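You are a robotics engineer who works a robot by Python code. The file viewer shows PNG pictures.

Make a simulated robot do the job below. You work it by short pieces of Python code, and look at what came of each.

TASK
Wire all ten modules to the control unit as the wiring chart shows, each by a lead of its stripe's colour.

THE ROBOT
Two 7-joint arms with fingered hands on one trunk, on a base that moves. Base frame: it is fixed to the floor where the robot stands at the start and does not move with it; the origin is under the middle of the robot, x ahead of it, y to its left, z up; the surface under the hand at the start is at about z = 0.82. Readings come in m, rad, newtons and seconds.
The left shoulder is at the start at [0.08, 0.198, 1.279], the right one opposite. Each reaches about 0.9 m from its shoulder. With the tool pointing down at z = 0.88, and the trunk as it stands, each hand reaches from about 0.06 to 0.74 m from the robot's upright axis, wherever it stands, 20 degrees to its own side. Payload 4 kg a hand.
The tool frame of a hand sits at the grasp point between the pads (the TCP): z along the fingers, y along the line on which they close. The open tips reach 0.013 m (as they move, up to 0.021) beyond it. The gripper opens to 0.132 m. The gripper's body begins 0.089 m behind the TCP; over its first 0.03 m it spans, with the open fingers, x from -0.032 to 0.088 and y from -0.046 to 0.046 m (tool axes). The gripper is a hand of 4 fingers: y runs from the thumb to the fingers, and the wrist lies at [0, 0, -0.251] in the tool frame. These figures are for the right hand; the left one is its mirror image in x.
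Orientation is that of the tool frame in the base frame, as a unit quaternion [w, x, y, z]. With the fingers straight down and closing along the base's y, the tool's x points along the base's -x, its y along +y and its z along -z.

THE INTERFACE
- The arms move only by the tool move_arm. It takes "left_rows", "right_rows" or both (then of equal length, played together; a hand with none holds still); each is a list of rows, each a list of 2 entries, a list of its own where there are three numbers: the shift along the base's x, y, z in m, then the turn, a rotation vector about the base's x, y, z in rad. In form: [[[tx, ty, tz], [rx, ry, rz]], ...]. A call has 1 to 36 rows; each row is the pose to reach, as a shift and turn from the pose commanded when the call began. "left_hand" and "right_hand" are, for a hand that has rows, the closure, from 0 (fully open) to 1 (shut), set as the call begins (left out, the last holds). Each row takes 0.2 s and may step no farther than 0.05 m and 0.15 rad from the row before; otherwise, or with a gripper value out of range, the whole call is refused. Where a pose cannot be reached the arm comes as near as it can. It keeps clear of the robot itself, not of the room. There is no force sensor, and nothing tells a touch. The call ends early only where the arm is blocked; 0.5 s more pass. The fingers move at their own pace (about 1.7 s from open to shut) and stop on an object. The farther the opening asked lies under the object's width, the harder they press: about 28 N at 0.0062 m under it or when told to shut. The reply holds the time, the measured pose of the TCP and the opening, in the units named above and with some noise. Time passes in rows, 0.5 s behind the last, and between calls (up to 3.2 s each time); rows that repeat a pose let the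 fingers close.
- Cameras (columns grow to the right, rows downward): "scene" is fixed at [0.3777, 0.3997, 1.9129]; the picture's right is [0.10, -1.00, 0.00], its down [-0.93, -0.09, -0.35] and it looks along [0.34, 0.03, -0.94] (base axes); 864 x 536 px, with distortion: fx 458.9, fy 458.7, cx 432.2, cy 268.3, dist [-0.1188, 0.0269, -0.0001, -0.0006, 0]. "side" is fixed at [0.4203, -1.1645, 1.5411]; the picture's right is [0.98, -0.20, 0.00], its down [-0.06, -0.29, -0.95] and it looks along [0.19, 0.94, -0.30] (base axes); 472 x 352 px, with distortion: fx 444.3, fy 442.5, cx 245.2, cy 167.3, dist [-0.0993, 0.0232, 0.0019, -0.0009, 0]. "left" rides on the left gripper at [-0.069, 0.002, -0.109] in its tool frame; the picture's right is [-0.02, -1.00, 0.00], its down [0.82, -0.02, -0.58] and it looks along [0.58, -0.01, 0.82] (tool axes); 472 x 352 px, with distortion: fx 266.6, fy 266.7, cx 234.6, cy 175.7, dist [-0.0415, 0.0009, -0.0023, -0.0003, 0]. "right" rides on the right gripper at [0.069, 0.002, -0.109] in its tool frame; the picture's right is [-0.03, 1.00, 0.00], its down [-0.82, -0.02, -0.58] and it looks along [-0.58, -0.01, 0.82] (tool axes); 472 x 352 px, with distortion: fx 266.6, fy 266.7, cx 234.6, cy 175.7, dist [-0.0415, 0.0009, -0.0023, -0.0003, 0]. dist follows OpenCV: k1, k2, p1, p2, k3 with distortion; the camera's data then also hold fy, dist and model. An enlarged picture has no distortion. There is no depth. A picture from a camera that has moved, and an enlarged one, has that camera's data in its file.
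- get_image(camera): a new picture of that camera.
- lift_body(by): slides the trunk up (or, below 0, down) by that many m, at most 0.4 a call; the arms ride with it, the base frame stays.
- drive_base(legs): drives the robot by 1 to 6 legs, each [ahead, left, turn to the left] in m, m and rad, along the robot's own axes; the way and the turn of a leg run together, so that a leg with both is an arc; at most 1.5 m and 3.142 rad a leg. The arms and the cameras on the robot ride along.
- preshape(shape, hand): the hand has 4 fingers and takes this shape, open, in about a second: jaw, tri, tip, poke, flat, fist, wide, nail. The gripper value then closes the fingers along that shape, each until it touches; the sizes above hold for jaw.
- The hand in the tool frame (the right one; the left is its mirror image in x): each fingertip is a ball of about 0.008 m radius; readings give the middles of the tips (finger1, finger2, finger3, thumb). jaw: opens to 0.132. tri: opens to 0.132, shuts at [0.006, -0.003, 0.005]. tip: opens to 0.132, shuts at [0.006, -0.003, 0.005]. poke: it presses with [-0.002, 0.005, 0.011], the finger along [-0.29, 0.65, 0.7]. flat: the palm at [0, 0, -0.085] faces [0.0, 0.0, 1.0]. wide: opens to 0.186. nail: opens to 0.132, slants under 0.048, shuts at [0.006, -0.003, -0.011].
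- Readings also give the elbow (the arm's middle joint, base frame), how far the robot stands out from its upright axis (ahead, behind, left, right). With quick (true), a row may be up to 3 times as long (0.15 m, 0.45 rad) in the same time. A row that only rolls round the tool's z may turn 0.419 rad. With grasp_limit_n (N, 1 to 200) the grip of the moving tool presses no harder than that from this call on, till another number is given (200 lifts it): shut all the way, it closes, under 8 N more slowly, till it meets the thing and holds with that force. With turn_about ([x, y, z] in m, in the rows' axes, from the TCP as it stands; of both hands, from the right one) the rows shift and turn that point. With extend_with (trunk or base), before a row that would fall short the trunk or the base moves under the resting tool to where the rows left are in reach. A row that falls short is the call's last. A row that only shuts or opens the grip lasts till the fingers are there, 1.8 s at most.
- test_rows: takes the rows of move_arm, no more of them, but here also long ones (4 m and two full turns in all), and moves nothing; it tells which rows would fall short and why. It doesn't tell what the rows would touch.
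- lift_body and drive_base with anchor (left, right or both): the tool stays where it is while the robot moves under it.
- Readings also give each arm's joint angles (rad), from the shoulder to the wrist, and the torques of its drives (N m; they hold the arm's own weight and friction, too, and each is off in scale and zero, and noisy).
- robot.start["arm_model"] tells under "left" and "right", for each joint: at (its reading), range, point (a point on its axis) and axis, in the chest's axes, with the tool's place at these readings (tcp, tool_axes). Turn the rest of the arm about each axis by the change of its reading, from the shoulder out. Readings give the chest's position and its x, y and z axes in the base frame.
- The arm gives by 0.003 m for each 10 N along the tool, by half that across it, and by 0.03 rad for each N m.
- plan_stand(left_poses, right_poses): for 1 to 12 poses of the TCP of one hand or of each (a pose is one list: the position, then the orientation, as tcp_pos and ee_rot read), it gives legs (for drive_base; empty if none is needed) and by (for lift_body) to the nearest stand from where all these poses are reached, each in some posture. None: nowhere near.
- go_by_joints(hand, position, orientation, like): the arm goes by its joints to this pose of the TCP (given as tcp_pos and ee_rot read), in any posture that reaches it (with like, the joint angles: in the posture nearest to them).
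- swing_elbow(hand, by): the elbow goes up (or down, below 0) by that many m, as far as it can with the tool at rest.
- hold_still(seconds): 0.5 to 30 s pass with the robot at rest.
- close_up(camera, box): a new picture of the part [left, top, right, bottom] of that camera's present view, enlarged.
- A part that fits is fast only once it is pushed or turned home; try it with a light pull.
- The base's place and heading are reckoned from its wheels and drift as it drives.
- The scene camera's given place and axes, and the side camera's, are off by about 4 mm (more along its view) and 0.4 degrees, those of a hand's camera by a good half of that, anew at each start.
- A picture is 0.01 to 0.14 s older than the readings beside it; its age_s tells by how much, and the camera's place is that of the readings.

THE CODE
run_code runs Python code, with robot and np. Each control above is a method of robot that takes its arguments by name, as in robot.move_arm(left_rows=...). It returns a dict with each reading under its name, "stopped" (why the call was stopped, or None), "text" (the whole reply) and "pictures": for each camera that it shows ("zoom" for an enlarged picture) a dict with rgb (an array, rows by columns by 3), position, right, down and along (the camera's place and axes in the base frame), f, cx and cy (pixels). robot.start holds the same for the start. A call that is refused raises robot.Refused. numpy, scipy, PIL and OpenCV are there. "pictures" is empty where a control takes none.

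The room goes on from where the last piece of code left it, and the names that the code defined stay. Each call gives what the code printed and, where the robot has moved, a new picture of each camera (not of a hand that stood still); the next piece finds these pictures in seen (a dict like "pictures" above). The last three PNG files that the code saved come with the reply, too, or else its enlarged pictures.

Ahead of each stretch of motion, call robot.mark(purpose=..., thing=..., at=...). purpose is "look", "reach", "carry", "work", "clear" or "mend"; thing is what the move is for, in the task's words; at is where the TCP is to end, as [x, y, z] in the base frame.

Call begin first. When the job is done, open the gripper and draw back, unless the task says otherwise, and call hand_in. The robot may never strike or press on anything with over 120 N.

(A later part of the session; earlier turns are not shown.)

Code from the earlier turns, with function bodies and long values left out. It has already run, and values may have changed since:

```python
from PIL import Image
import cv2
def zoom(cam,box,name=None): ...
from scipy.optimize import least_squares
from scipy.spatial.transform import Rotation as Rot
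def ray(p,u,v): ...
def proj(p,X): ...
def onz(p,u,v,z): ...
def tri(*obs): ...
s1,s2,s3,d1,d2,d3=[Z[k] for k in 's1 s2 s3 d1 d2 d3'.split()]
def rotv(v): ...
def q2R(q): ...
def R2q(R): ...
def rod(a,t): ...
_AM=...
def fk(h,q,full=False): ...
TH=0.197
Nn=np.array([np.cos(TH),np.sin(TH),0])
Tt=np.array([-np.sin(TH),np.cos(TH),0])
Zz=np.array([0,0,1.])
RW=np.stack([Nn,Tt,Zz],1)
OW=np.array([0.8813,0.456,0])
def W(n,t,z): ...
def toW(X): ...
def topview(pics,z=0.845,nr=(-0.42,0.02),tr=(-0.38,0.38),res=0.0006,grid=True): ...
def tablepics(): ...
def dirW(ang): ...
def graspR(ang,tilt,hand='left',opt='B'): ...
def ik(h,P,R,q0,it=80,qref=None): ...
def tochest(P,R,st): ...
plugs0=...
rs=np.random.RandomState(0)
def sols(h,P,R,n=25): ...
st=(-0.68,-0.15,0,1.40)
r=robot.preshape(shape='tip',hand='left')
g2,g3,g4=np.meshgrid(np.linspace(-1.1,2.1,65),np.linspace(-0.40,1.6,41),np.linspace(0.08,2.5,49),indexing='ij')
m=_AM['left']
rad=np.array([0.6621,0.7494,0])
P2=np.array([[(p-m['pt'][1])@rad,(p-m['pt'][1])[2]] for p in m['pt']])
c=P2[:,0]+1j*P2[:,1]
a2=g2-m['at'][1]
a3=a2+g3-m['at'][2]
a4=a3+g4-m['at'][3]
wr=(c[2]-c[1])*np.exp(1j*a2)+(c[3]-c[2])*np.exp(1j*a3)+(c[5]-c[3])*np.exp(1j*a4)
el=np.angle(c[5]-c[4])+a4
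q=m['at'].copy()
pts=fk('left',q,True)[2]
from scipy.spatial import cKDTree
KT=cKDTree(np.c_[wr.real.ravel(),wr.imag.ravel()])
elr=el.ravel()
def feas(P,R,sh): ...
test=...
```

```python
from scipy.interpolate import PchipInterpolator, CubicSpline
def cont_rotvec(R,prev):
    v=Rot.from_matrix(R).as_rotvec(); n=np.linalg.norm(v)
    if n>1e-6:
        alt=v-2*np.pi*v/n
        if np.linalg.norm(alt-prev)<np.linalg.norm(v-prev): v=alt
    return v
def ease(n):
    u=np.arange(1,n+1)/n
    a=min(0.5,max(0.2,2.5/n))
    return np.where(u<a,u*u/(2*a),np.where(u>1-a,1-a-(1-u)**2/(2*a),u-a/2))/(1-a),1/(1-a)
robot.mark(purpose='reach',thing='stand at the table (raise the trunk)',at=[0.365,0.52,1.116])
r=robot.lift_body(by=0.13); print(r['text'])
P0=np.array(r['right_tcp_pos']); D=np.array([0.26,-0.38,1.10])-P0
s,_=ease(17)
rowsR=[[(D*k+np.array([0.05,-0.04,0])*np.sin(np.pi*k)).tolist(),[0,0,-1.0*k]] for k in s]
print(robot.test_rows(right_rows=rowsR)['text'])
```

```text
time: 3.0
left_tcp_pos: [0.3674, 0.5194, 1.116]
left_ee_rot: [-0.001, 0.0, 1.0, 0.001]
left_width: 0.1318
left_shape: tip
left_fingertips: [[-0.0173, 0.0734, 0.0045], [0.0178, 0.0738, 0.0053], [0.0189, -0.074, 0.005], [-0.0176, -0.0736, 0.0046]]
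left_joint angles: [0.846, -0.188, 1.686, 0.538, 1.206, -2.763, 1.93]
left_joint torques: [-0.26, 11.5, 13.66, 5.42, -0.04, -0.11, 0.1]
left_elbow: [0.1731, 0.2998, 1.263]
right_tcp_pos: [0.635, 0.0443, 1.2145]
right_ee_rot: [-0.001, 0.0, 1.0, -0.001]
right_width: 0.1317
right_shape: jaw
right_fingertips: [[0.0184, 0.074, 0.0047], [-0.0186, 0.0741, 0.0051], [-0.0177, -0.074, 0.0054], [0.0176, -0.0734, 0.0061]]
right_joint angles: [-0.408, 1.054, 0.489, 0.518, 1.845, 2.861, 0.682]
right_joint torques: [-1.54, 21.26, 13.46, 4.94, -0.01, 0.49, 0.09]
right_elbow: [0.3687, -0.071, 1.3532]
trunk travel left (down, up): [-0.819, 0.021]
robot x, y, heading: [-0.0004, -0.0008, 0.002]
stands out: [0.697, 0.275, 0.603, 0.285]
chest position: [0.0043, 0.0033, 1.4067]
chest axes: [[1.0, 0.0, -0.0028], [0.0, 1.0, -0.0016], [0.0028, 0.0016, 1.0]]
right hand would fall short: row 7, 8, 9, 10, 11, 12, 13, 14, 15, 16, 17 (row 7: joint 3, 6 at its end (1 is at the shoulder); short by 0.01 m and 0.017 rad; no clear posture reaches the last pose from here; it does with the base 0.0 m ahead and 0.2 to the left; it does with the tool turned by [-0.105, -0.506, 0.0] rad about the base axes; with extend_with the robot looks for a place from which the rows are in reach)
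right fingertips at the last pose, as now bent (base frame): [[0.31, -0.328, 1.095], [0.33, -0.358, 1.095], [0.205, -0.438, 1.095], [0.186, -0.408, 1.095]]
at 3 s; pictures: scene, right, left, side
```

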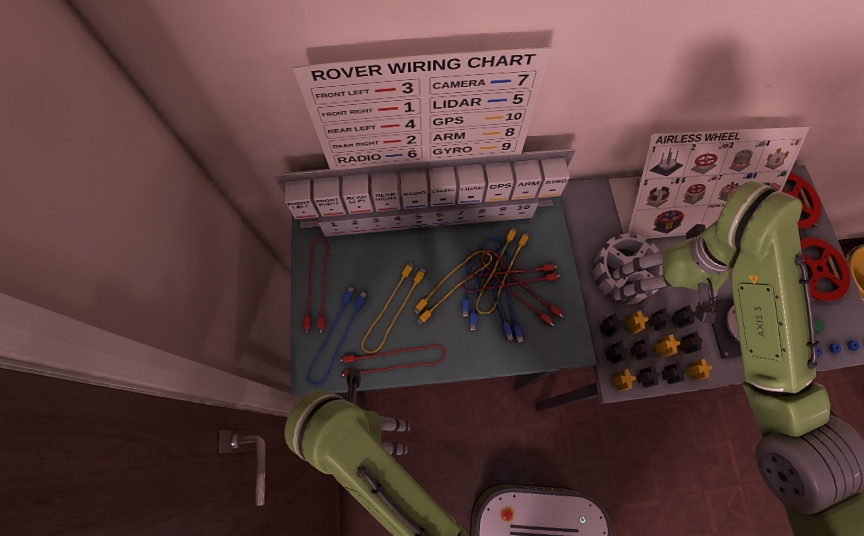

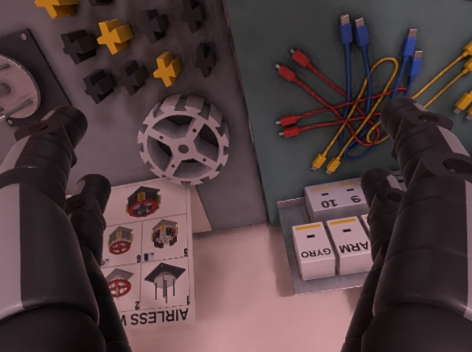

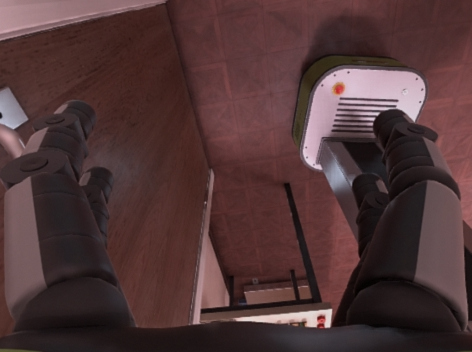

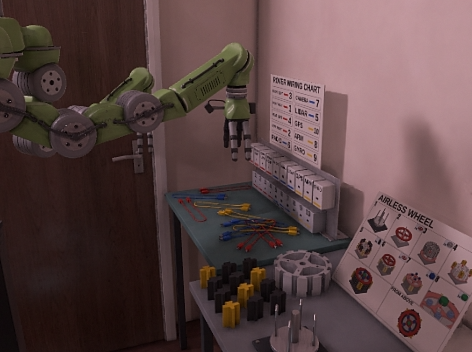

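```python
sh=np.array([0.08,-0.198]);v=P0[:2]-sh;r0=np.linalg.norm(v);a0=np.arctan2(v[1],v[0])
s,_=ease(24);rowsR=[]
for k in s:
    rr=r0+(0.47-r0)*k;a=a0-1.5*k
    rowsR.append([(np.r_[sh+rr*np.array([np.cos(a),np.sin(a)]),P0[2]-0.11*k]-P0).tolist(),[0,0,-1.5*k]])
print(np.abs(np.linalg.norm(np.diff([x[0] for x in rowsR],axis=0),axis=1)).max())
t=robot.test_rows(right_rows=rowsR)['text'];print(t)
print(W(-0.70,-0.085,0),TH-0.45)
```

```text
0.04648678531323489
every row is in reach
right fingertips at the last pose, as now bent (base frame): [[0.368, -0.594, 1.1], [0.371, -0.63, 1.1], [0.223, -0.64, 1.1], [0.221, -0.604, 1.1]]
[0.2115 0.2356 0.    ] -0.253
at 3 s; pictures: scene, side
```

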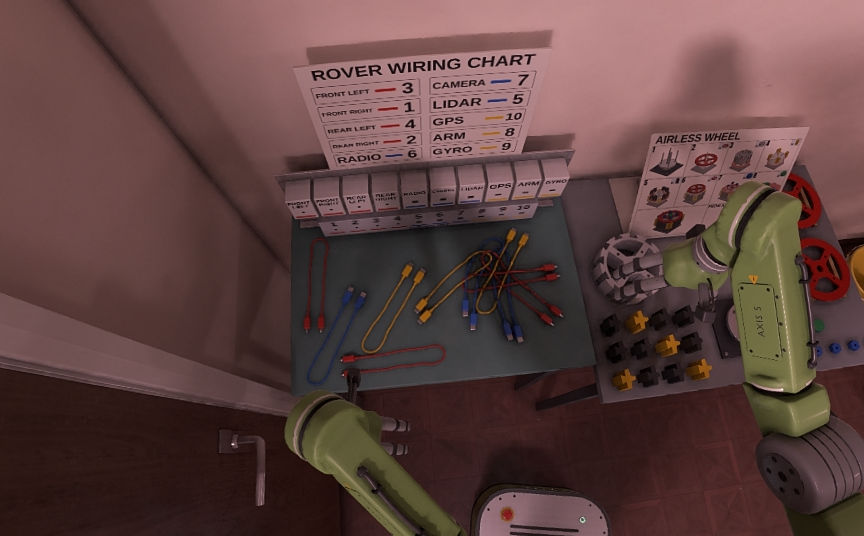

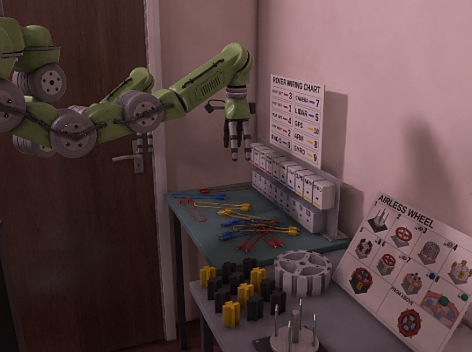

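```python
REF={}
REF['sc']=[zoom('scene',[x,160,x+140,247]) for x in (280,355,430)]
REF['sd']=[zoom('side',b) for b in ([243,143,321,201],[265,165,343,223],[265,190,343,248])]
REF['plugs']=[zoom('scene',[x,y,x+140,y+87]) for x in (295,430) for y in (222,295)]
REF['sdplugs']=[zoom('side',b) for b in ([165,175,243,233],[210,200,288,258])]
robot.mark(purpose='clear',thing='idle right arm, out of the way',at=[0.296,-0.617,1.105])
r=robot.move_arm(right_rows=rowsR); print(r['stopped'],r['right_tcp_pos'])
robot.mark(purpose='reach',thing='stand at the table with the leads',at=[0.70,0.645,1.116])
r=robot.drive_base(legs=[[0.182,0.258,-0.255]]); print(r['text'])
print(toW(r['left_tcp_pos']))
```

```text
None [0.2968, -0.6181, 1.1049]
time: 11.6
left_tcp_pos: [0.701, 0.6449, 1.1155]
left_ee_rot: [-0.002, 0.128, 0.992, 0.001]
left_width: 0.1318
left_shape: tip
left_fingertips: [[-0.0173, 0.0734, 0.0045], [0.0178, 0.0738, 0.0053], [0.0189, -0.074, 0.005], [-0.0176, -0.0736, 0.0046]]
left_joint angles: [0.846, -0.187, 1.653, 0.562, 1.19, -2.747, 1.916]
left_joint torques: [-0.21, 10.77, 13.74, 6.01, -0.08, -0.09, 0.07]
left_elbow: [0.4578, 0.4829, 1.2651]
right_tcp_pos: [0.3475, -0.437, 1.1053]
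right_ee_rot: [-0.003, 0.769, 0.639, -0.001]
right_width: 0.1317
right_shape: jaw
right_fingertips: [[0.0184, 0.074, 0.0047], [-0.0186, 0.0741, 0.0051], [-0.0177, -0.074, 0.0054], [0.0176, -0.0734, 0.0061]]
right_joint angles: [1.098, 0.08, 1.271, 0.712, 1.827, 2.88, 0.66]
right_joint torques: [-0.84, 13.39, 13.57, 5.87, 0.15, 0.55, 0.03]
right_elbow: [0.2823, -0.1581, 1.2445]
trunk travel left (down, up): [-0.822, 0.018]
robot x, y, heading: [0.2124, 0.2359, -0.256]
stands out: [0.462, 0.275, 0.603, 0.677]
chest position: [0.2166, 0.2341, 1.4124]
chest axes: [[0.968, -0.2508, -0.0022], [0.2508, 0.968, -0.0005], [0.0023, -0.0001, 1.0]]
[-0.1398  0.2205  1.1155]
at 12 s; pictures: scene, right, left, side, 040_zoom.png, 041_zoom.png, 042_zoom.png
```

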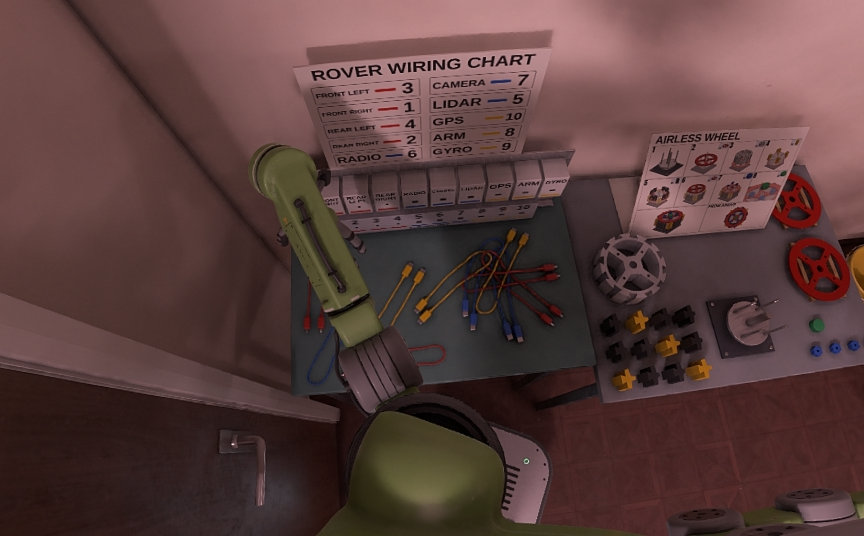

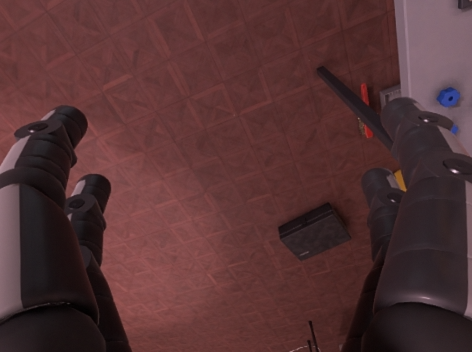

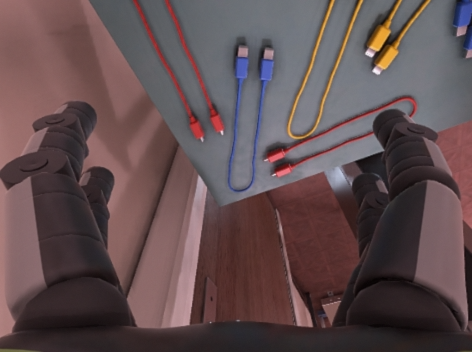

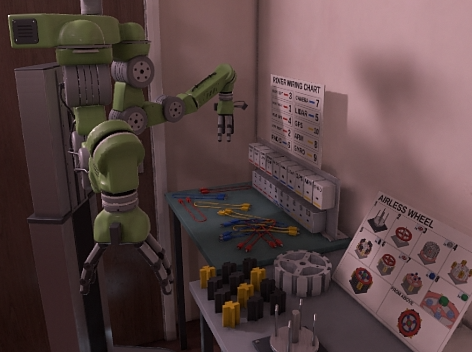

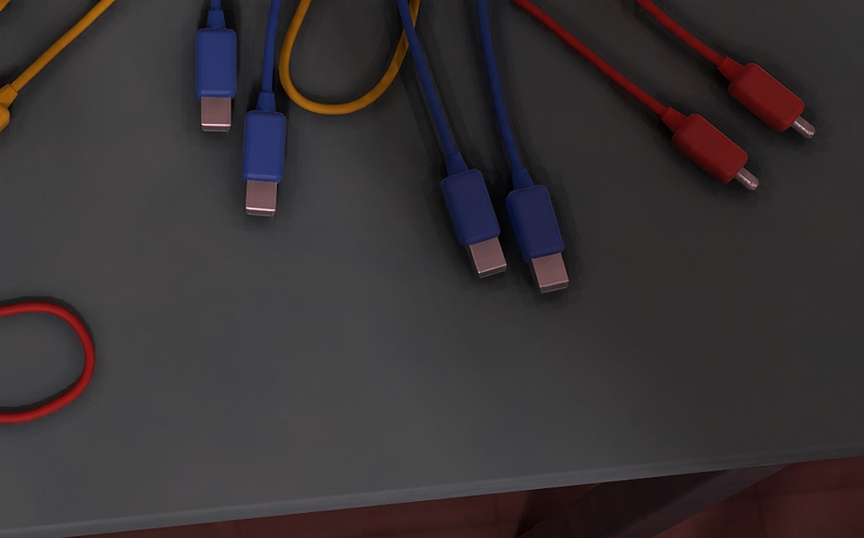

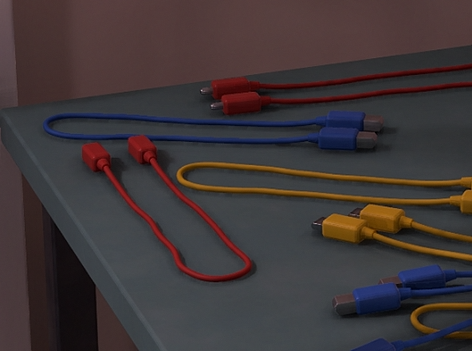

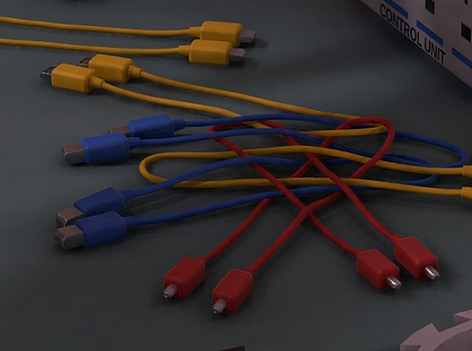

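```python
def bright(im,g=0.7,k=1.1): return np.clip(255*(im/255.)**g*k,0,255).astype(np.uint8)
def show(p,name,sc=2,g=0.75):
    im=bright(p['rgb'],g); Image.fromarray(im).resize((im.shape[1]*sc,im.shape[0]*sc),Image.LANCZOS).save(name+'.png')
l1=zoom('left',[170,95,248,153]);l2=zoom('left',[215,30,293,88]);l3=zoom('left',[345,20,423,78])
show(l1,'a');show(l2,'b');show(l3,'c')
print([x['position'] for x in (l1,l2,l3)],[x['along'] for x in (l1,l2,l3)],l1['f'])
print(robot.close_up(camera='left',box=[170,95,248,153]).keys(), robot.get_image(camera='left').keys())
```

```text
[array([0.7677, 0.6273, 1.224 ]), array([0.7677, 0.6273, 1.224 ]), array([0.7677, 0.6273, 1.224 ])] [array([-0.5652,  0.1308, -0.8145]), array([-0.5652,  0.1308, -0.8145]), array([-0.5652,  0.1308, -0.8145])] 1604.8
dict_keys(['stopped', 'text', '6.02 times; it has an f, cx and cy of its own', 'pictures']) dict_keys(['stopped', 'text', 'taken', 'pictures'])
at 12 s; pictures: a.png, b.png, c.png
```

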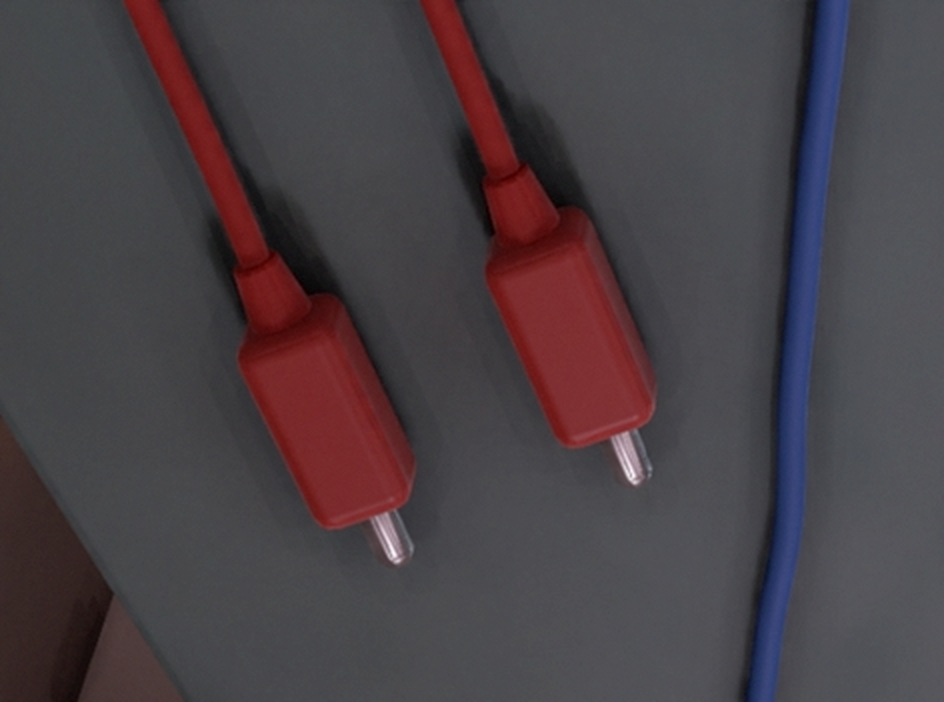

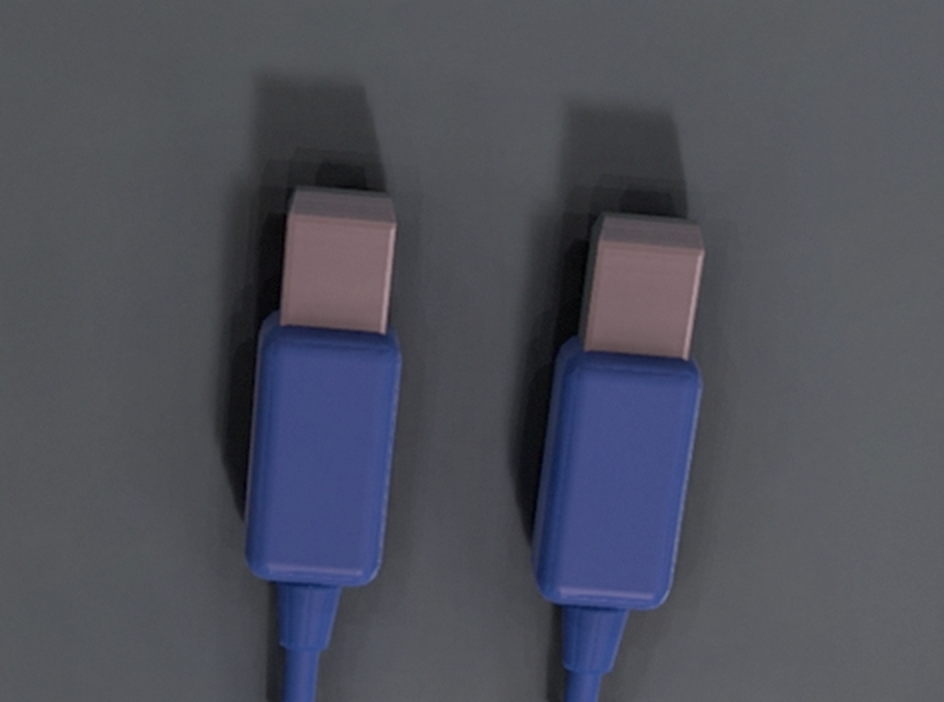

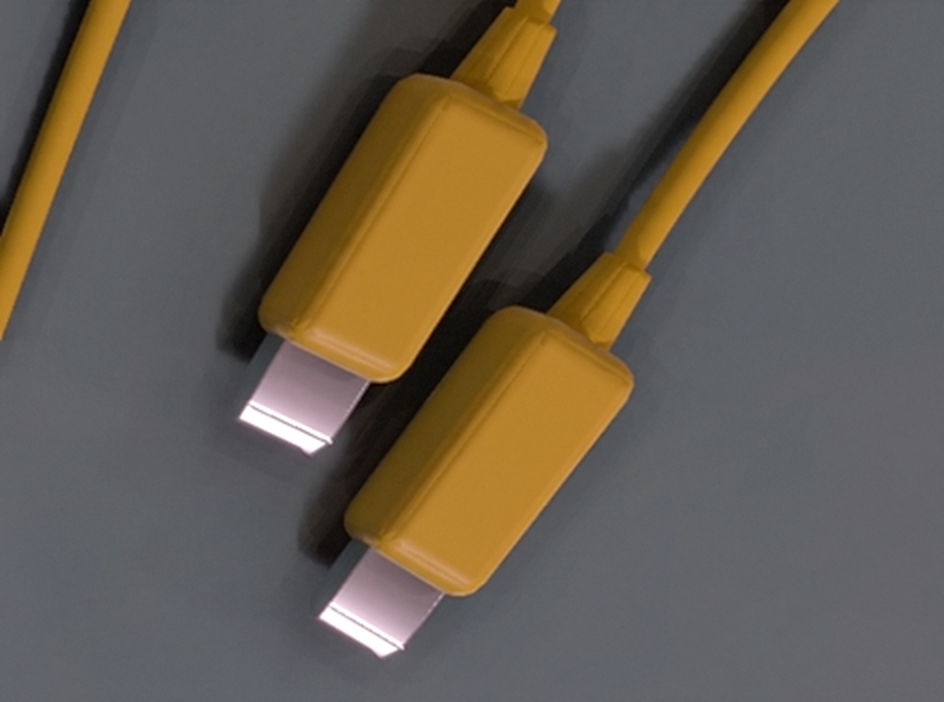

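```python
from scipy.ndimage import map_coordinates, gaussian_filter, gaussian_filter1d
from scipy.spatial import ConvexHull
def fib(n):
    i=np.arange(n)+.5;ph=np.arccos(1-2*i/n);th=np.pi*(1+5**.5)*i
    return np.c_[np.cos(th)*np.sin(ph),np.sin(th)*np.sin(ph),np.cos(ph)]
_D=fib(700); _SG=np.array([[i,j,k] for i in(1,-1) for j in(1,-1) for k in(1,-1)])
DIM={c:dict(a=.015,b=.008,c=.006,r=.002,cl=.009,r1=.004,r2=.0028) for c in 'rby'}
MET={'r':dict(l=.010,w=.0025,h=.0025,ch=.002),'b':dict(l=.015,w=.006,h=.0045,ch=.003),'y':dict(l=.011,w=.0055,h=.003,ch=.002)}
def body_pts(d): return np.sign(_D)*np.array([d['a']-d['r'],d['b']-d['r'],d['c']-d['r']])+d['r']*_D
_th=np.linspace(0,2*np.pi,48,endpoint=False)
def cone_pts(d): return np.r_[np.c_[np.full(48,-d['a']),d['r1']*np.cos(_th),d['r1']*np.sin(_th)],np.c_[np.full(48,-d['a']-d['cl']),d['r2']*np.cos(_th),d['r2']*np.sin(_th)]]
def metal_pts(col):
    m=MET[col];a=DIM[col]['a'];o=[]
    for x,k in ((a,0),(a+m['l']-m['ch'],0),(a+m['l'],m.get('cd',.001))):
        if col=='r': o.append(np.c_[np.full(48,x),(m['w']-k)*np.cos(_th),(m['w']-k)*np.sin(_th)])
        else: o.append(np.array([[x,i*(m['w']-k),j*(m['h']-k)] for i in(1,-1) for j in(1,-1)]))
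    return np.vstack(o)
def score(rgb,col):
    f=rgb.astype(float);R,G,B=f[...,0],f[...,1],f[...,2];s=f.sum(-1)+60
    return {'r':(R-1.0*G-0.0*B)/s,'y':(R*.5+G*.5-B)/s,'b':(B-R)/s}[col]
def hull_samples(uv,step):
    h=ConvexHull(uv).vertices;a=uv[h];b=uv[np.roll(h,-1)];L=np.linalg.norm(b-a,axis=1);cs=np.r_[0,np.cumsum(L)]
    s=np.arange(step/2,cs[-1],step);i=np.searchsorted(cs,s)-1;w=(s-cs[i])/L[i]
    t=(b-a)[i]/L[i,None];return h[i],np.roll(h,-1)[i],w,np.c_[t[:,1],-t[:,0]]
def inside(uvh,x,m=0):
    E=ConvexHull(uvh).equations; return (x@E[:,:2].T+E[:,2]).max(1)<m
def edges(p,col,P,R,rng_mm,dim=None,thr=0.07):
    d=dim or DIM[col]
    key='_s'+col
    if key not in p: p[key]=gaussian_filter(score(p['rgb'],col),0.7)
    S=p[key];H,Wd=S.shape
    ppm=p['f']/((P-p['position'])@p['along'])*1e-3
    B,C,M=body_pts(d),cone_pts(d),metal_pts(col);uB,uC,uM=[proj(p,P+x@R.T) for x in (B,C,M)]
    cam=R.T@(p['position']-P);out=[]
    for part,u in (('B',uB),('C',uC)):
        i,j,w,n=hull_samples(u,max(2,0.6*ppm));x=u[i]*(1-w[:,None])+u[j]*w[:,None]
        ok=~inside(uC if part=='B' else uB,x,0.5*ppm)
        if part=='B' and cam[0]>d['a']: ok&=~inside(uM,x,0.5*ppm)
        if part=='C': ok&=(i<48)!=(j<48)
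        k=max(3,int(rng_mm*ppm));ts=np.arange(-k-3,k+3.01,0.5)
        xy=x[:,None]+n[:,None]*ts[None,:,None]
        ok&=(x[:,0]>3)&(x[:,0]<Wd-4)&(x[:,1]>3)&(x[:,1]<H-4)
        pr=map_coordinates(S,[xy[...,1],xy[...,0]],order=1,mode='nearest')
        g=-gaussian_filter1d(pr,2.5,axis=1,order=1);g[:,:5]=0;g[:,-5:]=0
        b=g.argmax(1);ar=np.arange(len(b));b=np.clip(b,5,len(ts)-6)
        y0,y1,y2=g[ar,b-1],g[ar,b],g[ar,b+1];off=np.clip(0.5*(y0-y2)/np.minimum(y0-2*y1+y2,-1e-9),-1,1)
        ok&=(pr[ar,b-5]-pr[ar,b+5])>thr
        xm=x+n*(ts[b]+0.5*off)[:,None]
        out.append((part,i[ok],j[ok],w[ok],n[ok],xm[ok],ppm))
    return out
def eres(p,E,P,R,d):
    o=[]
    for part,i,j,w,n,xm,ppm in E:
        X=body_pts(d) if part=='B' else cone_pts(d)
        X=X[i]*(1-w[:,None])+X[j]*w[:,None]
        o.append(((proj(p,P+X@R.T)-xm)*n).sum(1) if len(i) else np.zeros(0))
    return np.concatenate(o)
def plugR(ang,pitch=0,roll=0): return rod(Zz,TH+np.radians(ang))@rod([0,1,0],-np.radians(pitch))@rod([1,0,0],np.radians(roll))
def plugang(R):
    y,p,r=Rot.from_matrix(RW.T@R).as_euler('ZYX',degrees=True);return np.array([y,-p,r])
def draw(p,items,name,sc=2,extra=None):
    im=cv2.resize(bright(p['rgb'],0.75),None,fx=sc,fy=sc,interpolation=cv2.INTER_CUBIC)
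    for col,P,R in items:
        for X in (body_pts(DIM[col]),cone_pts(DIM[col]),metal_pts(col)):
            u=(proj(p,P+X@R.T)+.5)*sc-.5;h=ConvexHull(u).vertices
            cv2.polylines(im,[np.round(u[h]*16).astype(np.int32)],True,(0,255,0),1,cv2.LINE_AA,4)
    for X in (extra or []):
        u=(proj(p,X)+.5)*sc-.5
        if len(u)==1: cv2.drawMarker(im,tuple(np.round(u[0]).astype(int).tolist()),(0,255,255),cv2.MARKER_CROSS,12,1)
        else: cv2.polylines(im,[np.round(u*16).astype(np.int32)],True,(0,255,255),1,cv2.LINE_AA,4)
    if name: Image.fromarray(im).save(name+'.png')
    return im
def fitflat(p,col,P,ang,free=(),z=0.846):
    d=dict(DIM[col]);x=np.r_[P[:2]*1e3,ang,[d[k]*1e3 for k in free]]
    def un(x):
        dd=dict(d);dd.update({k:v*1e-3 for k,v in zip(free,x[3:])});return np.r_[x[:2]*1e-3,z],plugR(x[2]),dd
    for rg in (4,3,2,1.5,1,0.8,0.6):
        P,R,dd=un(x);E=edges(p,col,P,R,rg,dd)
        s=least_squares(lambda x:eres(p,E,*un(x)),x,loss='soft_l1',f_scale=0.6);x=s.x
    return un(x),x,np.median(np.abs(s.fun)),len(s.fun)
F=('a','b','c','r','cl','r1','r2');res={}
for nm,p,col,uv,ang in [('R1a',l1,'r',(163,205),180),('R1b',l1,'r',(285,165),180),('B1a',l2,'b',(161,225),-27),('B1b',l2,'b',(308,238),-27),('Y2a',l3,'y',(200,113),133),('Y2b',l3,'y',(243,225),133)]:
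    o=fitflat(p,col,onz(p,*uv,0.846),ang);o=fitflat(p,col,o[0][0],o[1][2],F);res[nm]=o;print(nm,toW(o[0][0]),o[1][2:].round(2),o[2:])
draw(l1,[('r',*res[k][0][:2]) for k in ('R1a','R1b')],'a');draw(l2,[('b',*res[k][0][:2]) for k in ('B1a','B1b')],'b');draw(l3,[('y',*res[k][0][:2]) for k in ('Y2a','Y2b')],'c')
```

```text
R1a [-0.2183  0.3176  0.846 ] [175.58  13.82   6.85   6.64   3.1    0.56   4.58   3.06] (np.float64(0.10713562517333465), 119)
numpy/_core/fromnumeric.py:3860: RuntimeWarning: Mean of empty slice.
  return _methods._mean(a, axis=axis, dtype=dtype,
numpy/_core/_methods.py:144: RuntimeWarning: invalid value encountered in scalar divide
  ret = ret.dtype.type(ret / rcount)
R1b [-0.2208  0.2839  0.846 ] [ 175.76   13.79    6.84    6.95    3.25  745.83    3.5  -155.29] (np.float64(nan), 0)
B1a [-0.1594  0.2163  0.846 ] [     -28.87       18.55        7.88        2.13        3.22 17529844.95     1078.3  -2338944.71] (np.float64(nan), 0)
B1b [-0.1786  0.1889  0.846 ] [-2.8480e+01  1.3760e+01  7.7600e+00  7.8200e+00  3.4200e+00  3.1344e+09  2.8023e+02  9.4813e+07] (np.float64(nan), 0)
Y2a [-0.2013  0.0415  0.846 ] [135.13  13.88   9.2    4.94   3.79 618.37   4.17 -78.52] (np.float64(nan), 0)
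Y2b [-0.2294  0.0352  0.846 ] [130.02  13.72   9.02   4.97   3.57 627.63   4.19 -79.79] (np.float64(nan), 0)
at 12 s; pictures: a.png, b.png, c.png
```

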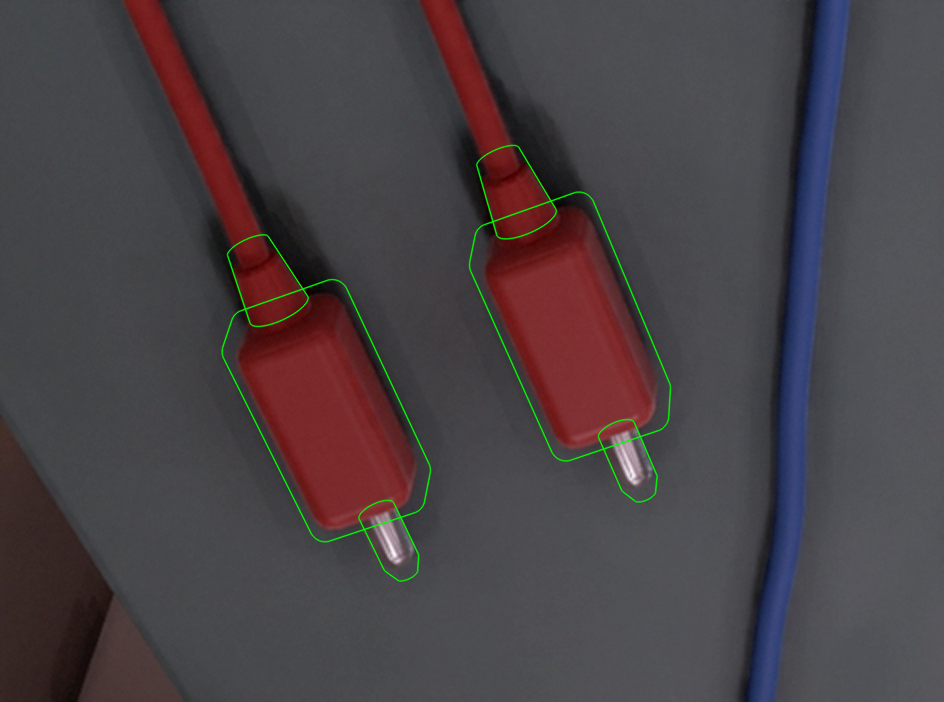

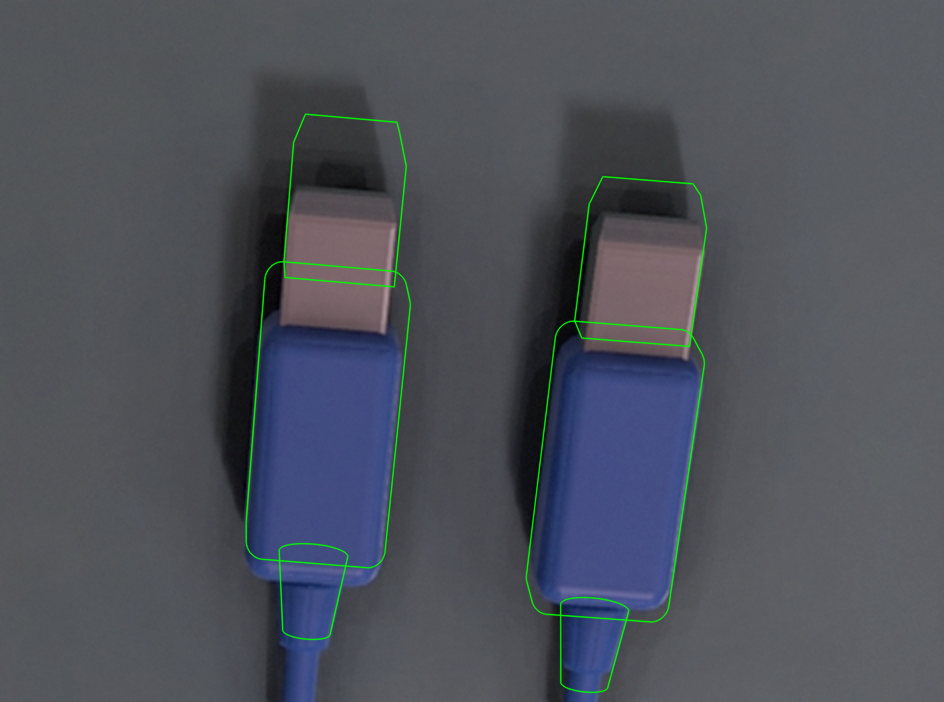

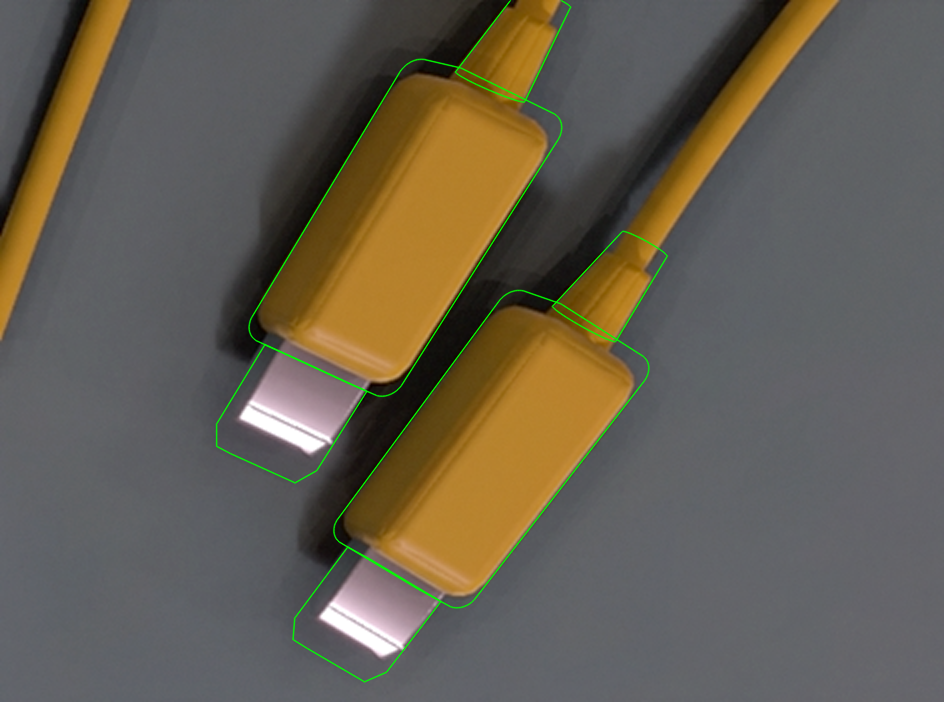

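```python
import warnings; warnings.filterwarnings('ignore')
for c_,(b_,h_) in dict(r=(.007,.0065),b=(.008,.007),y=(.008,.006)).items(): DIM[c_].update(a=.014,b=b_,c=h_,r=.003,cl=.009,r1=.004,r2=.0027)
def init_blob(p,col,P,ang,search=0.012):
    # slide the model outline in the picture to the best overlap with the colour mask
    S=(gaussian_filter(score(p['rgb'],col),0.7)>0.12).astype(np.float32)
    R=plugR(ang);u=proj(p,P+body_pts(DIM[col])@R.T);h=ConvexHull(u).vertices
    ppm=p['f']/((P-p['position'])@p['along']);k=int(search*ppm)
    o=np.floor(u.min(0)).astype(int)-6;sz=np.ceil(u.max(0)).astype(int)+6-o
    T=np.zeros((sz[1],sz[0]),np.float32);cv2.fillConvexPoly(T,np.round(u[h]-o).astype(np.int32),1)
    T=2*T-cv2.dilate(T,np.ones((9,9)))
    Sp=np.pad(S,400);sub=Sp[o[1]+400-k:o[1]+400+sz[1]+k,o[0]+400-k:o[0]+400+sz[0]+k]
    m=cv2.matchTemplate(sub,T,cv2.TM_CCORR);j,i=np.unravel_index(m.argmax(),m.shape)
    return np.array([i-k,j-k],float)
def shifted(p,duv): q=dict(p);q['cx']=p['cx']+duv[0];q['cy']=p['cy']+duv[1];return q
PL0=dict(R1a=(-0.222,0.316,178),R1b=(-0.225,0.282,178),B1a=(-0.167,0.216,-28),B1b=(-0.186,0.187,-28),Y1a=(-0.113,0.066,-32),Y1b=(-0.133,0.038,-32),R2a=(-0.318,0.22,91),R2b=(-0.351,0.218,91),
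 Y2a=(-0.204,0.038,134),Y2b=(-0.232,0.031,130),B2a=(-0.216,-0.066,173),B2b=(-0.252,-0.081,172),B3a=(-0.285,-0.158,-170),B3b=(-0.293,-0.182,-174),Y3a=(-0.046,-0.207,-31),Y3b=(-0.062,-0.235,-35),R3a=(-0.14,-0.286,-87),R3b=(-0.166,-0.289,-87),R4a=(-0.272,-0.257,-141),R4b=(-0.251,-0.283,-139))
def vis(p,P,m=25):
    u=proj(p,P)[0];H,Wd=p['rgb'].shape[:2];return m<u[0]<Wd-m and m<u[1]<H-m and (P-p['position'])@p['along']>0
def dimfit(col,names):
    obs=[]
    for k,nm in enumerate(names):
        P=W(*PL0[nm][:2],0.846)
        for grp in (REF['plugs'],REF['sdplugs'],[l1,l2,l3]):
            for p in grp:
                if vis(p,P): obs.append([k,p,init_blob(p,col,P,PL0[nm][2]),P]);break
    keys=('a','b','c','r');x=np.r_[[DIM[col][k]*1e3 for k in keys],[PL0[n][2] for n in names],np.concatenate([o[2] for o in obs])];n0=4+len(names)
    def dd(x): return {**DIM[col],**{k:v*1e-3 for k,v in zip(keys,x)}}
    for rg in (2.5,2,1.5,1.2,1):
        Es=[edges(shifted(o[1],x[n0+2*i:n0+2*i+2]),col,o[3],plugR(x[4+o[0]]),rg,dd(x)) for i,o in enumerate(obs)]
        f=lambda x:np.concatenate([eres(shifted(o[1],x[n0+2*i:n0+2*i+2]),Es[i],o[3],plugR(x[4+o[0]]),dd(x)) for i,o in enumerate(obs)])
        s=least_squares(f,x,loss='soft_l1',f_scale=0.4);x=s.x
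    print(col,x[:n0].round(2),np.median(abs(s.fun)),len(obs));print(x[n0:].reshape(-1,2).round(1).tolist())
    return dd(x)
for col,names in (('r',['R1a','R1b']),('b',['B1a','B1b']),('y',['Y2a','Y2b'])): DIM[col]=dimfit(col,names)
```

```text
r [ 14.13   7.01   6.67   3.58 175.78 175.87] 0.13367134994725033 6
[[-0.5, 2.8], [-0.2, 3.3], [-12.6, -9.6], [-1.0, 1.4], [-9.6, -11.7], [-14.1, -11.0]]
b [ 13.77   7.75   6.46   2.75 -28.73 -28.19] 0.20578246351415627 6
[[-1.8, -0.4], [1.1, 2.9], [-16.5, -14.6], [-0.2, -7.5], [12.2, -14.0], [-18.5, -26.4]]
y [ 14.21   8.26   6.55   3.73 135.66 130.48] 0.2933886836876225 6
[[-2.3, 1.3], [-0.2, 3.4], [-18.7, -4.1], [-3.3, 2.3], [-1.2, 2.8], [-20.9, -2.0]]
at 12 s; pictures: none, as the robot has not moved
```

```python
pl=robot.get_image(camera='left')['pictures']['left']; ps=robot.get_image(camera='scene')['pictures']['scene']; pd=robot.get_image(camera='side')['pictures']['side']
def lines(p,name,L,sc=2):
    im=cv2.resize(bright(p['rgb'],0.65),None,fx=sc,fy=sc,interpolation=cv2.INTER_CUBIC)
    for A,B,col in L:
        X=np.linspace(A,B,30);X=X[((X-p['position'])@p['along'])>0.4*np.linalg.norm(X-p['position'],axis=1)]
        if len(X)>1: cv2.polylines(im,[np.round((proj(p,X)+.5)*sc).astype(np.int32)],False,col,1,cv2.LINE_AA)
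    Image.fromarray(im).save(name+'.png')
L=[(W(-1,t,0),W(0.12,t,0),c_) for t,c_ in ((0.40,(0,255,0)),(0.45,(0,255,255)))]+[(W(n,t,0),W(n,t,1.6),c_) for n in (0.12,-0.45) for t,c_ in ((0.40,(0,255,0)),(0.45,(0,255,255)))]
lines(pl,'a',L);lines(ps,'b',L,1);lines(pd,'c',L)
```

```text
at 12 s; pictures: a.png, b.png, c.png
```

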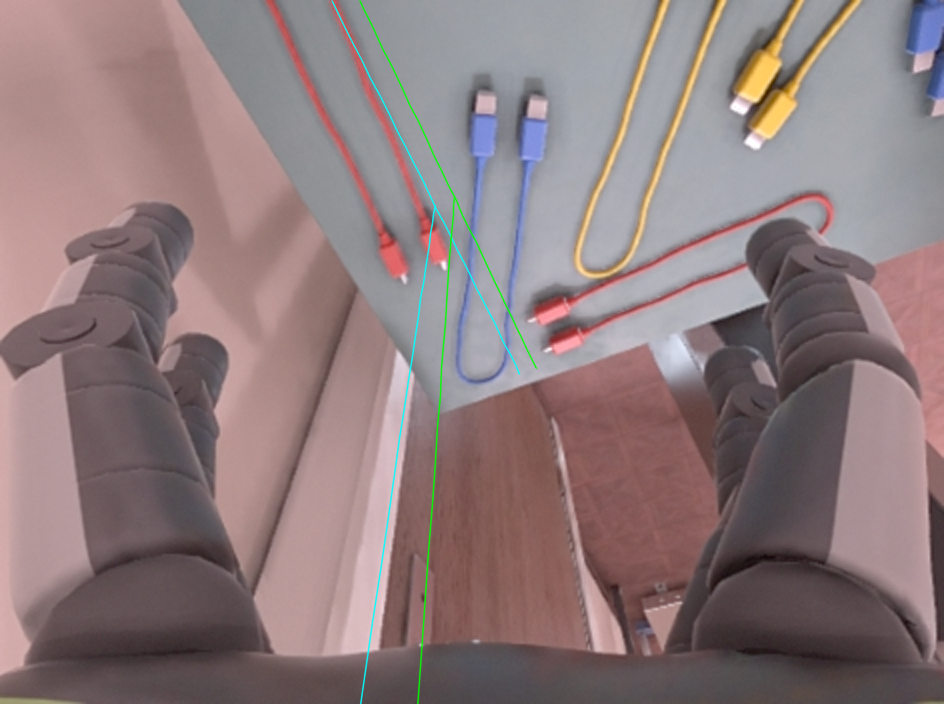

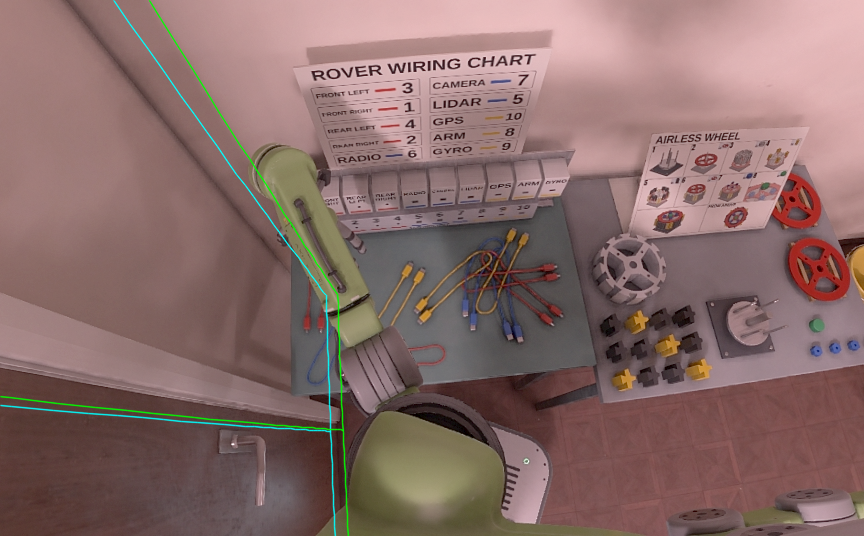

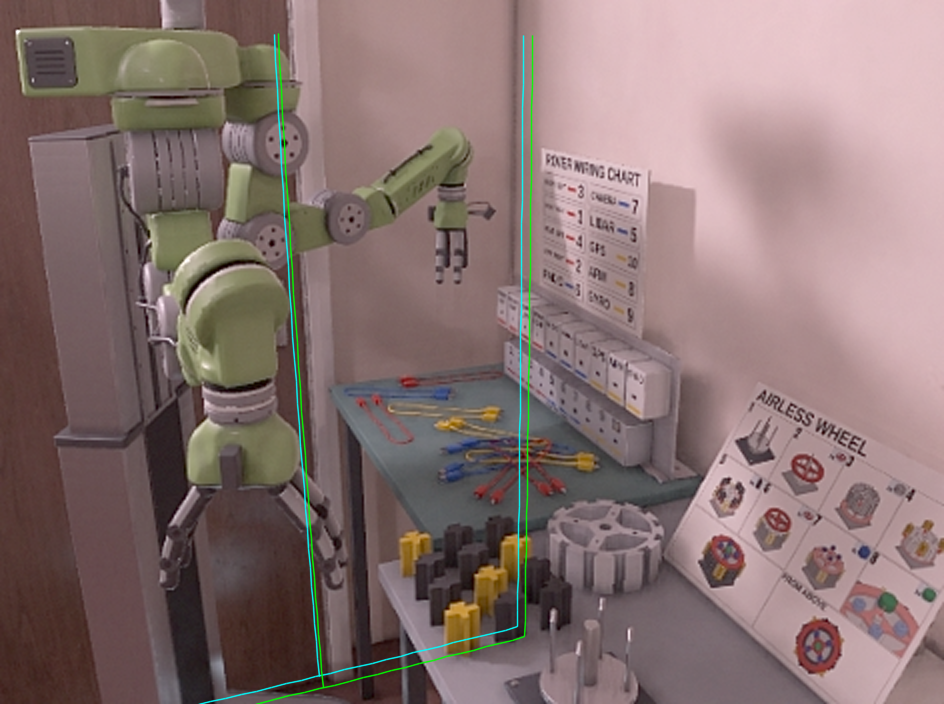

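```python
R00=np.diag([1.,-1,-1])
def mkR(e): return plugR(*e)@R00          # e = yaw, tilt, roll (deg)
def unR(R,near=25):
    e=plugang(R@R00); e[0]=(e[0]-near+180)%360-180+near; return e
last=r; CMD=dict(P=np.array(r['left_tcp_pos']),e=unR(q2R(r['left_ee_rot'])))
LOG=[]
def plan(wps,v=0.042,w=0.135,rad=0.04,vend=None,dend=0.03,vstart=None,dstart=0.02):
    V=np.array([np.r_[CMD['P'],CMD['e']]]+[np.r_[P,e] for P,e in wps],float)
    sc=np.array([1,1,1,.004,.004,.004]);pts=[V[0]]
    for i in range(1,len(V)-1):
        a,b=V[i-1]-V[i],V[i+1]-V[i];la,lb=np.linalg.norm(a*sc),np.linalg.norm(b*sc)
        A=V[i]+a*min(0.5,rad/la);B=V[i]+b*min(0.5,rad/lb)
        pts+=list(np.linspace(pts[-1],A,40)[1:]);pts+=[(1-u)**2*A+2*u*(1-u)*V[i]+u*u*B for u in np.linspace(0,1,30)[1:]]
    pts+=list(np.linspace(pts[-1],V[-1],60)[1:]);pts=np.array(pts)
    Rs=Rot.from_matrix(np.array([mkR(p[3:]) for p in pts]))
    dx=np.linalg.norm(np.diff(pts[:,:3],axis=0),axis=1);da=(Rs[1:]*Rs[:-1].inv()).magnitude()
    cs=np.cumsum(dx);vv=np.full(len(dx),v)
    if vend: vv=np.minimum(vv,vend+(v-vend)*np.clip((cs[-1]-cs)/dend-0.5,0,2)/2)
    if vstart: vv=np.minimum(vv,vstart+(v-vstart)*np.clip(cs/dstart-0.5,0,2)/2)
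    t=np.r_[0,np.cumsum(np.maximum(dx/vv,da/w)+1e-9)]
    n=max(1,int(np.ceil(t[-1])))
    while n>2 and ease(n)[1]*t[-1]/n>1.05: n+=1
    s=ease(n)[0] if n>2 else np.arange(1,n+1)/n
    return np.stack([np.interp(s*t[-1],t,pts[:,k]) for k in range(6)],1)
def torows(path):
    R0=mkR(CMD['e']);prev=np.zeros(3);rows=[]
    for p in path:
        prev=cont_rotvec(mkR(p[3:])@R0.T,prev);rows.append([(p[:3]-CMD['P']).tolist(),prev.tolist()])
    return rows
def meas(r): return np.array(r['left_tcp_pos']),q2R(r['left_ee_rot'])
def report(r):
    P,R=meas(r)
    print('t',r['time'],'stop',r['stopped'],'W',toW(P),'e',unR(R,CMD['e'][0]).round(2),'err mm',((P-CMD['P'])@RW*1e3).round(2),'w',r['left_width'],'q',r['left_joint angles'],'cz',r['chest position'][2])
def run(path,hand=None,lim=None,test=True,quiet=False):
    global last
    path=np.atleast_2d(path)
    if test and len(path)<=36:
        t=robot.test_rows(left_rows=torows(path))['text']
        if 'every row is in reach' not in t: print(t); raise RuntimeError('not in reach')
    for k in range(0,len(path),36):
        kw={}
        if hand is not None and k==0: kw['left_hand']=hand
        if lim is not None and k==0: kw['grasp_limit_n']=lim
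        r=robot.move_arm(left_rows=torows(path[k:k+36]),**kw);last=r
        end=path[k:k+36][-1];CMD['P']=end[:3].copy();CMD['e']=end[3:].copy()
        LOG.append({a:b for a,b in r.items() if a not in('pictures',)})
        if r['stopped']: report(r);print(r['text']);raise RuntimeError('stopped')
    if not quiet: report(r)
    return r
def stay(n=1): return np.tile(np.r_[CMD['P'],CMD['e']],(n,1))
print(CMD)
e=np.array([176,25,0.]);Pp=W(-0.2183,0.3176,0.846);Ph=Pp-0.055*mkR(e)[:,2]+np.array([0,0,0.01])
robot.mark(purpose='reach',thing='left red lead, first plug',at=Pp.tolist())
path=plan([(Ph,e)]);print(len(path))
r=run(path,hand=0.82);print(r['text'])
zoom('side',[175,130,253,205],'a')
```

```text
{'P': array([0.701 , 0.6449, 1.1155]), 'e': array([154.0082,   0.2419,  -0.0843])}
8
t 14.3 stop None W [-0.1991  0.3146  0.9076] e [176.08  24.9    0.13] err mm [-3.95 -1.33  1.75] w 0.0239 q [0.97, 0.291, 0.822, 0.333, 0.585, -2.274, 1.792] cz 1.4137
time: 14.3
left_tcp_pos: [0.6245, 0.7256, 0.9076]
left_ee_rot: [-0.215, -0.063, 0.974, -0.015]
left_width: 0.0239
left_shape: tip
left_fingertips: [[-0.0181, 0.0201, 0.0053], [0.0174, 0.0201, 0.0048], [0.0177, -0.0206, 0.005], [-0.019, -0.0202, 0.0056]]
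left_joint angles: [0.97, 0.291, 0.822, 0.333, 0.585, -2.274, 1.792]
left_joint torques: [-0.66, 15.55, 12.64, 5.47, -0.43, -0.41, 0.08]
left_elbow: [0.5021, 0.5437, 1.2083]
right_tcp_pos: [0.3464, -0.4378, 1.1046]
right_ee_rot: [-0.002, 0.769, 0.639, 0.0]
right_width: 0.1317
right_shape: jaw
right_fingertips: [[0.0184, 0.074, 0.0047], [-0.0186, 0.0741, 0.0051], [-0.0177, -0.074, 0.0054], [0.0176, -0.0734, 0.0061]]
right_joint angles: [1.098, 0.082, 1.274, 0.709, 1.827, 2.88, 0.66]
right_joint torques: [-1.82, 14.16, 13.23, 5.52, -0.01, 0.43, 0.09]
right_elbow: [0.2839, -0.1551, 1.2449]
left joints allow a turn about the tool's z of: [5.061, -1.222]
trunk travel left (down, up): [-0.822, 0.018]
robot x, y, heading: [0.2123, 0.2358, -0.256]
stands out: [0.428, 0.275, 0.674, 0.678]
chest position: [0.2167, 0.2317, 1.4137]
chest axes: [[0.968, -0.2509, -0.0015], [0.2509, 0.968, 0.0], [0.0014, -0.0004, 1.0]]
at 14 s; pictures: scene, left, side, a.png
```

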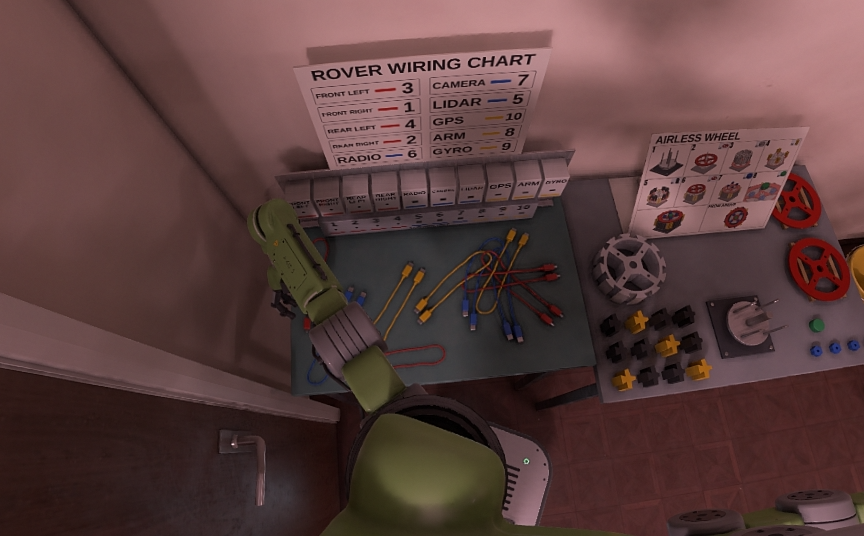

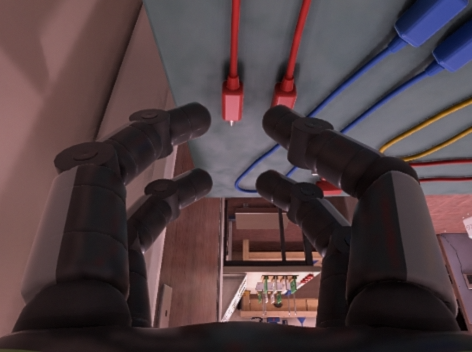

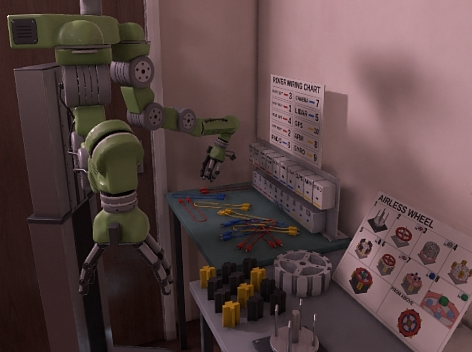

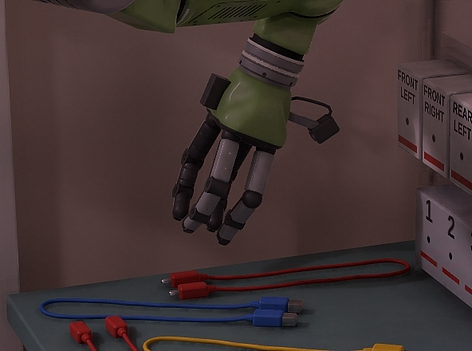

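```python
Pm,Rm=meas(last)
h1=zoom('side',[196,136,248,188]);h2=zoom('scene',[235,215,345,335]);h3=zoom('side',[75,185,185,300])
def tooldraw(p,P,R,name,sc=2,y=0):
    ex=[P+np.array([[x,y,-0.25],[x,y,0.013]])@R.T for x in (-0.035,0,0.035,0.05)]+[P+np.array([[-0.09,y,z],[0.06,y,z]])@R.T for z in (0.005,-0.089,-0.119,-0.138,-0.17)]
    draw(p,[],name,sc,ex)
tooldraw(h1,Pm,Rm,'a',3);show(h2,'b',2,0.6)
tooldraw(h3,np.array(last['right_tcp_pos']),q2R(last['right_ee_rot']),'c')
def onn(p,u,v,n=0):
    o,d=ray(p,u,v);return toW(o+d*(n-(o-OW)@Nn)/(d@Nn))
print('gyro top front',onn(s2,790,200),'bottom',onn(s2,740,314),'CU top',onn(s2,600,357),'CU bottom',onn(s2,560,447))
print('side: gyro top',onn(d1,310,152),'bottom',onn(d1,305,228),'CU bottom',onn(d1,290,313))
print(Rm.T@(ray(h1,0,0)[0]-Pm))
```

```text
gyro top front [-0.     -0.2864  1.0412] bottom [-0.     -0.2888  0.9549] CU top [-0.     -0.237   0.9285] CU bottom [ 0.     -0.2353  0.8463]
side: gyro top [-0.     -0.2935  1.045 ] bottom [-0.     -0.2915  0.957 ] CU bottom [-0.     -0.2698  0.8457]
[ 0.6704 -1.8492 -0.3829]
at 14 s; pictures: a.png, b.png, c.png
```

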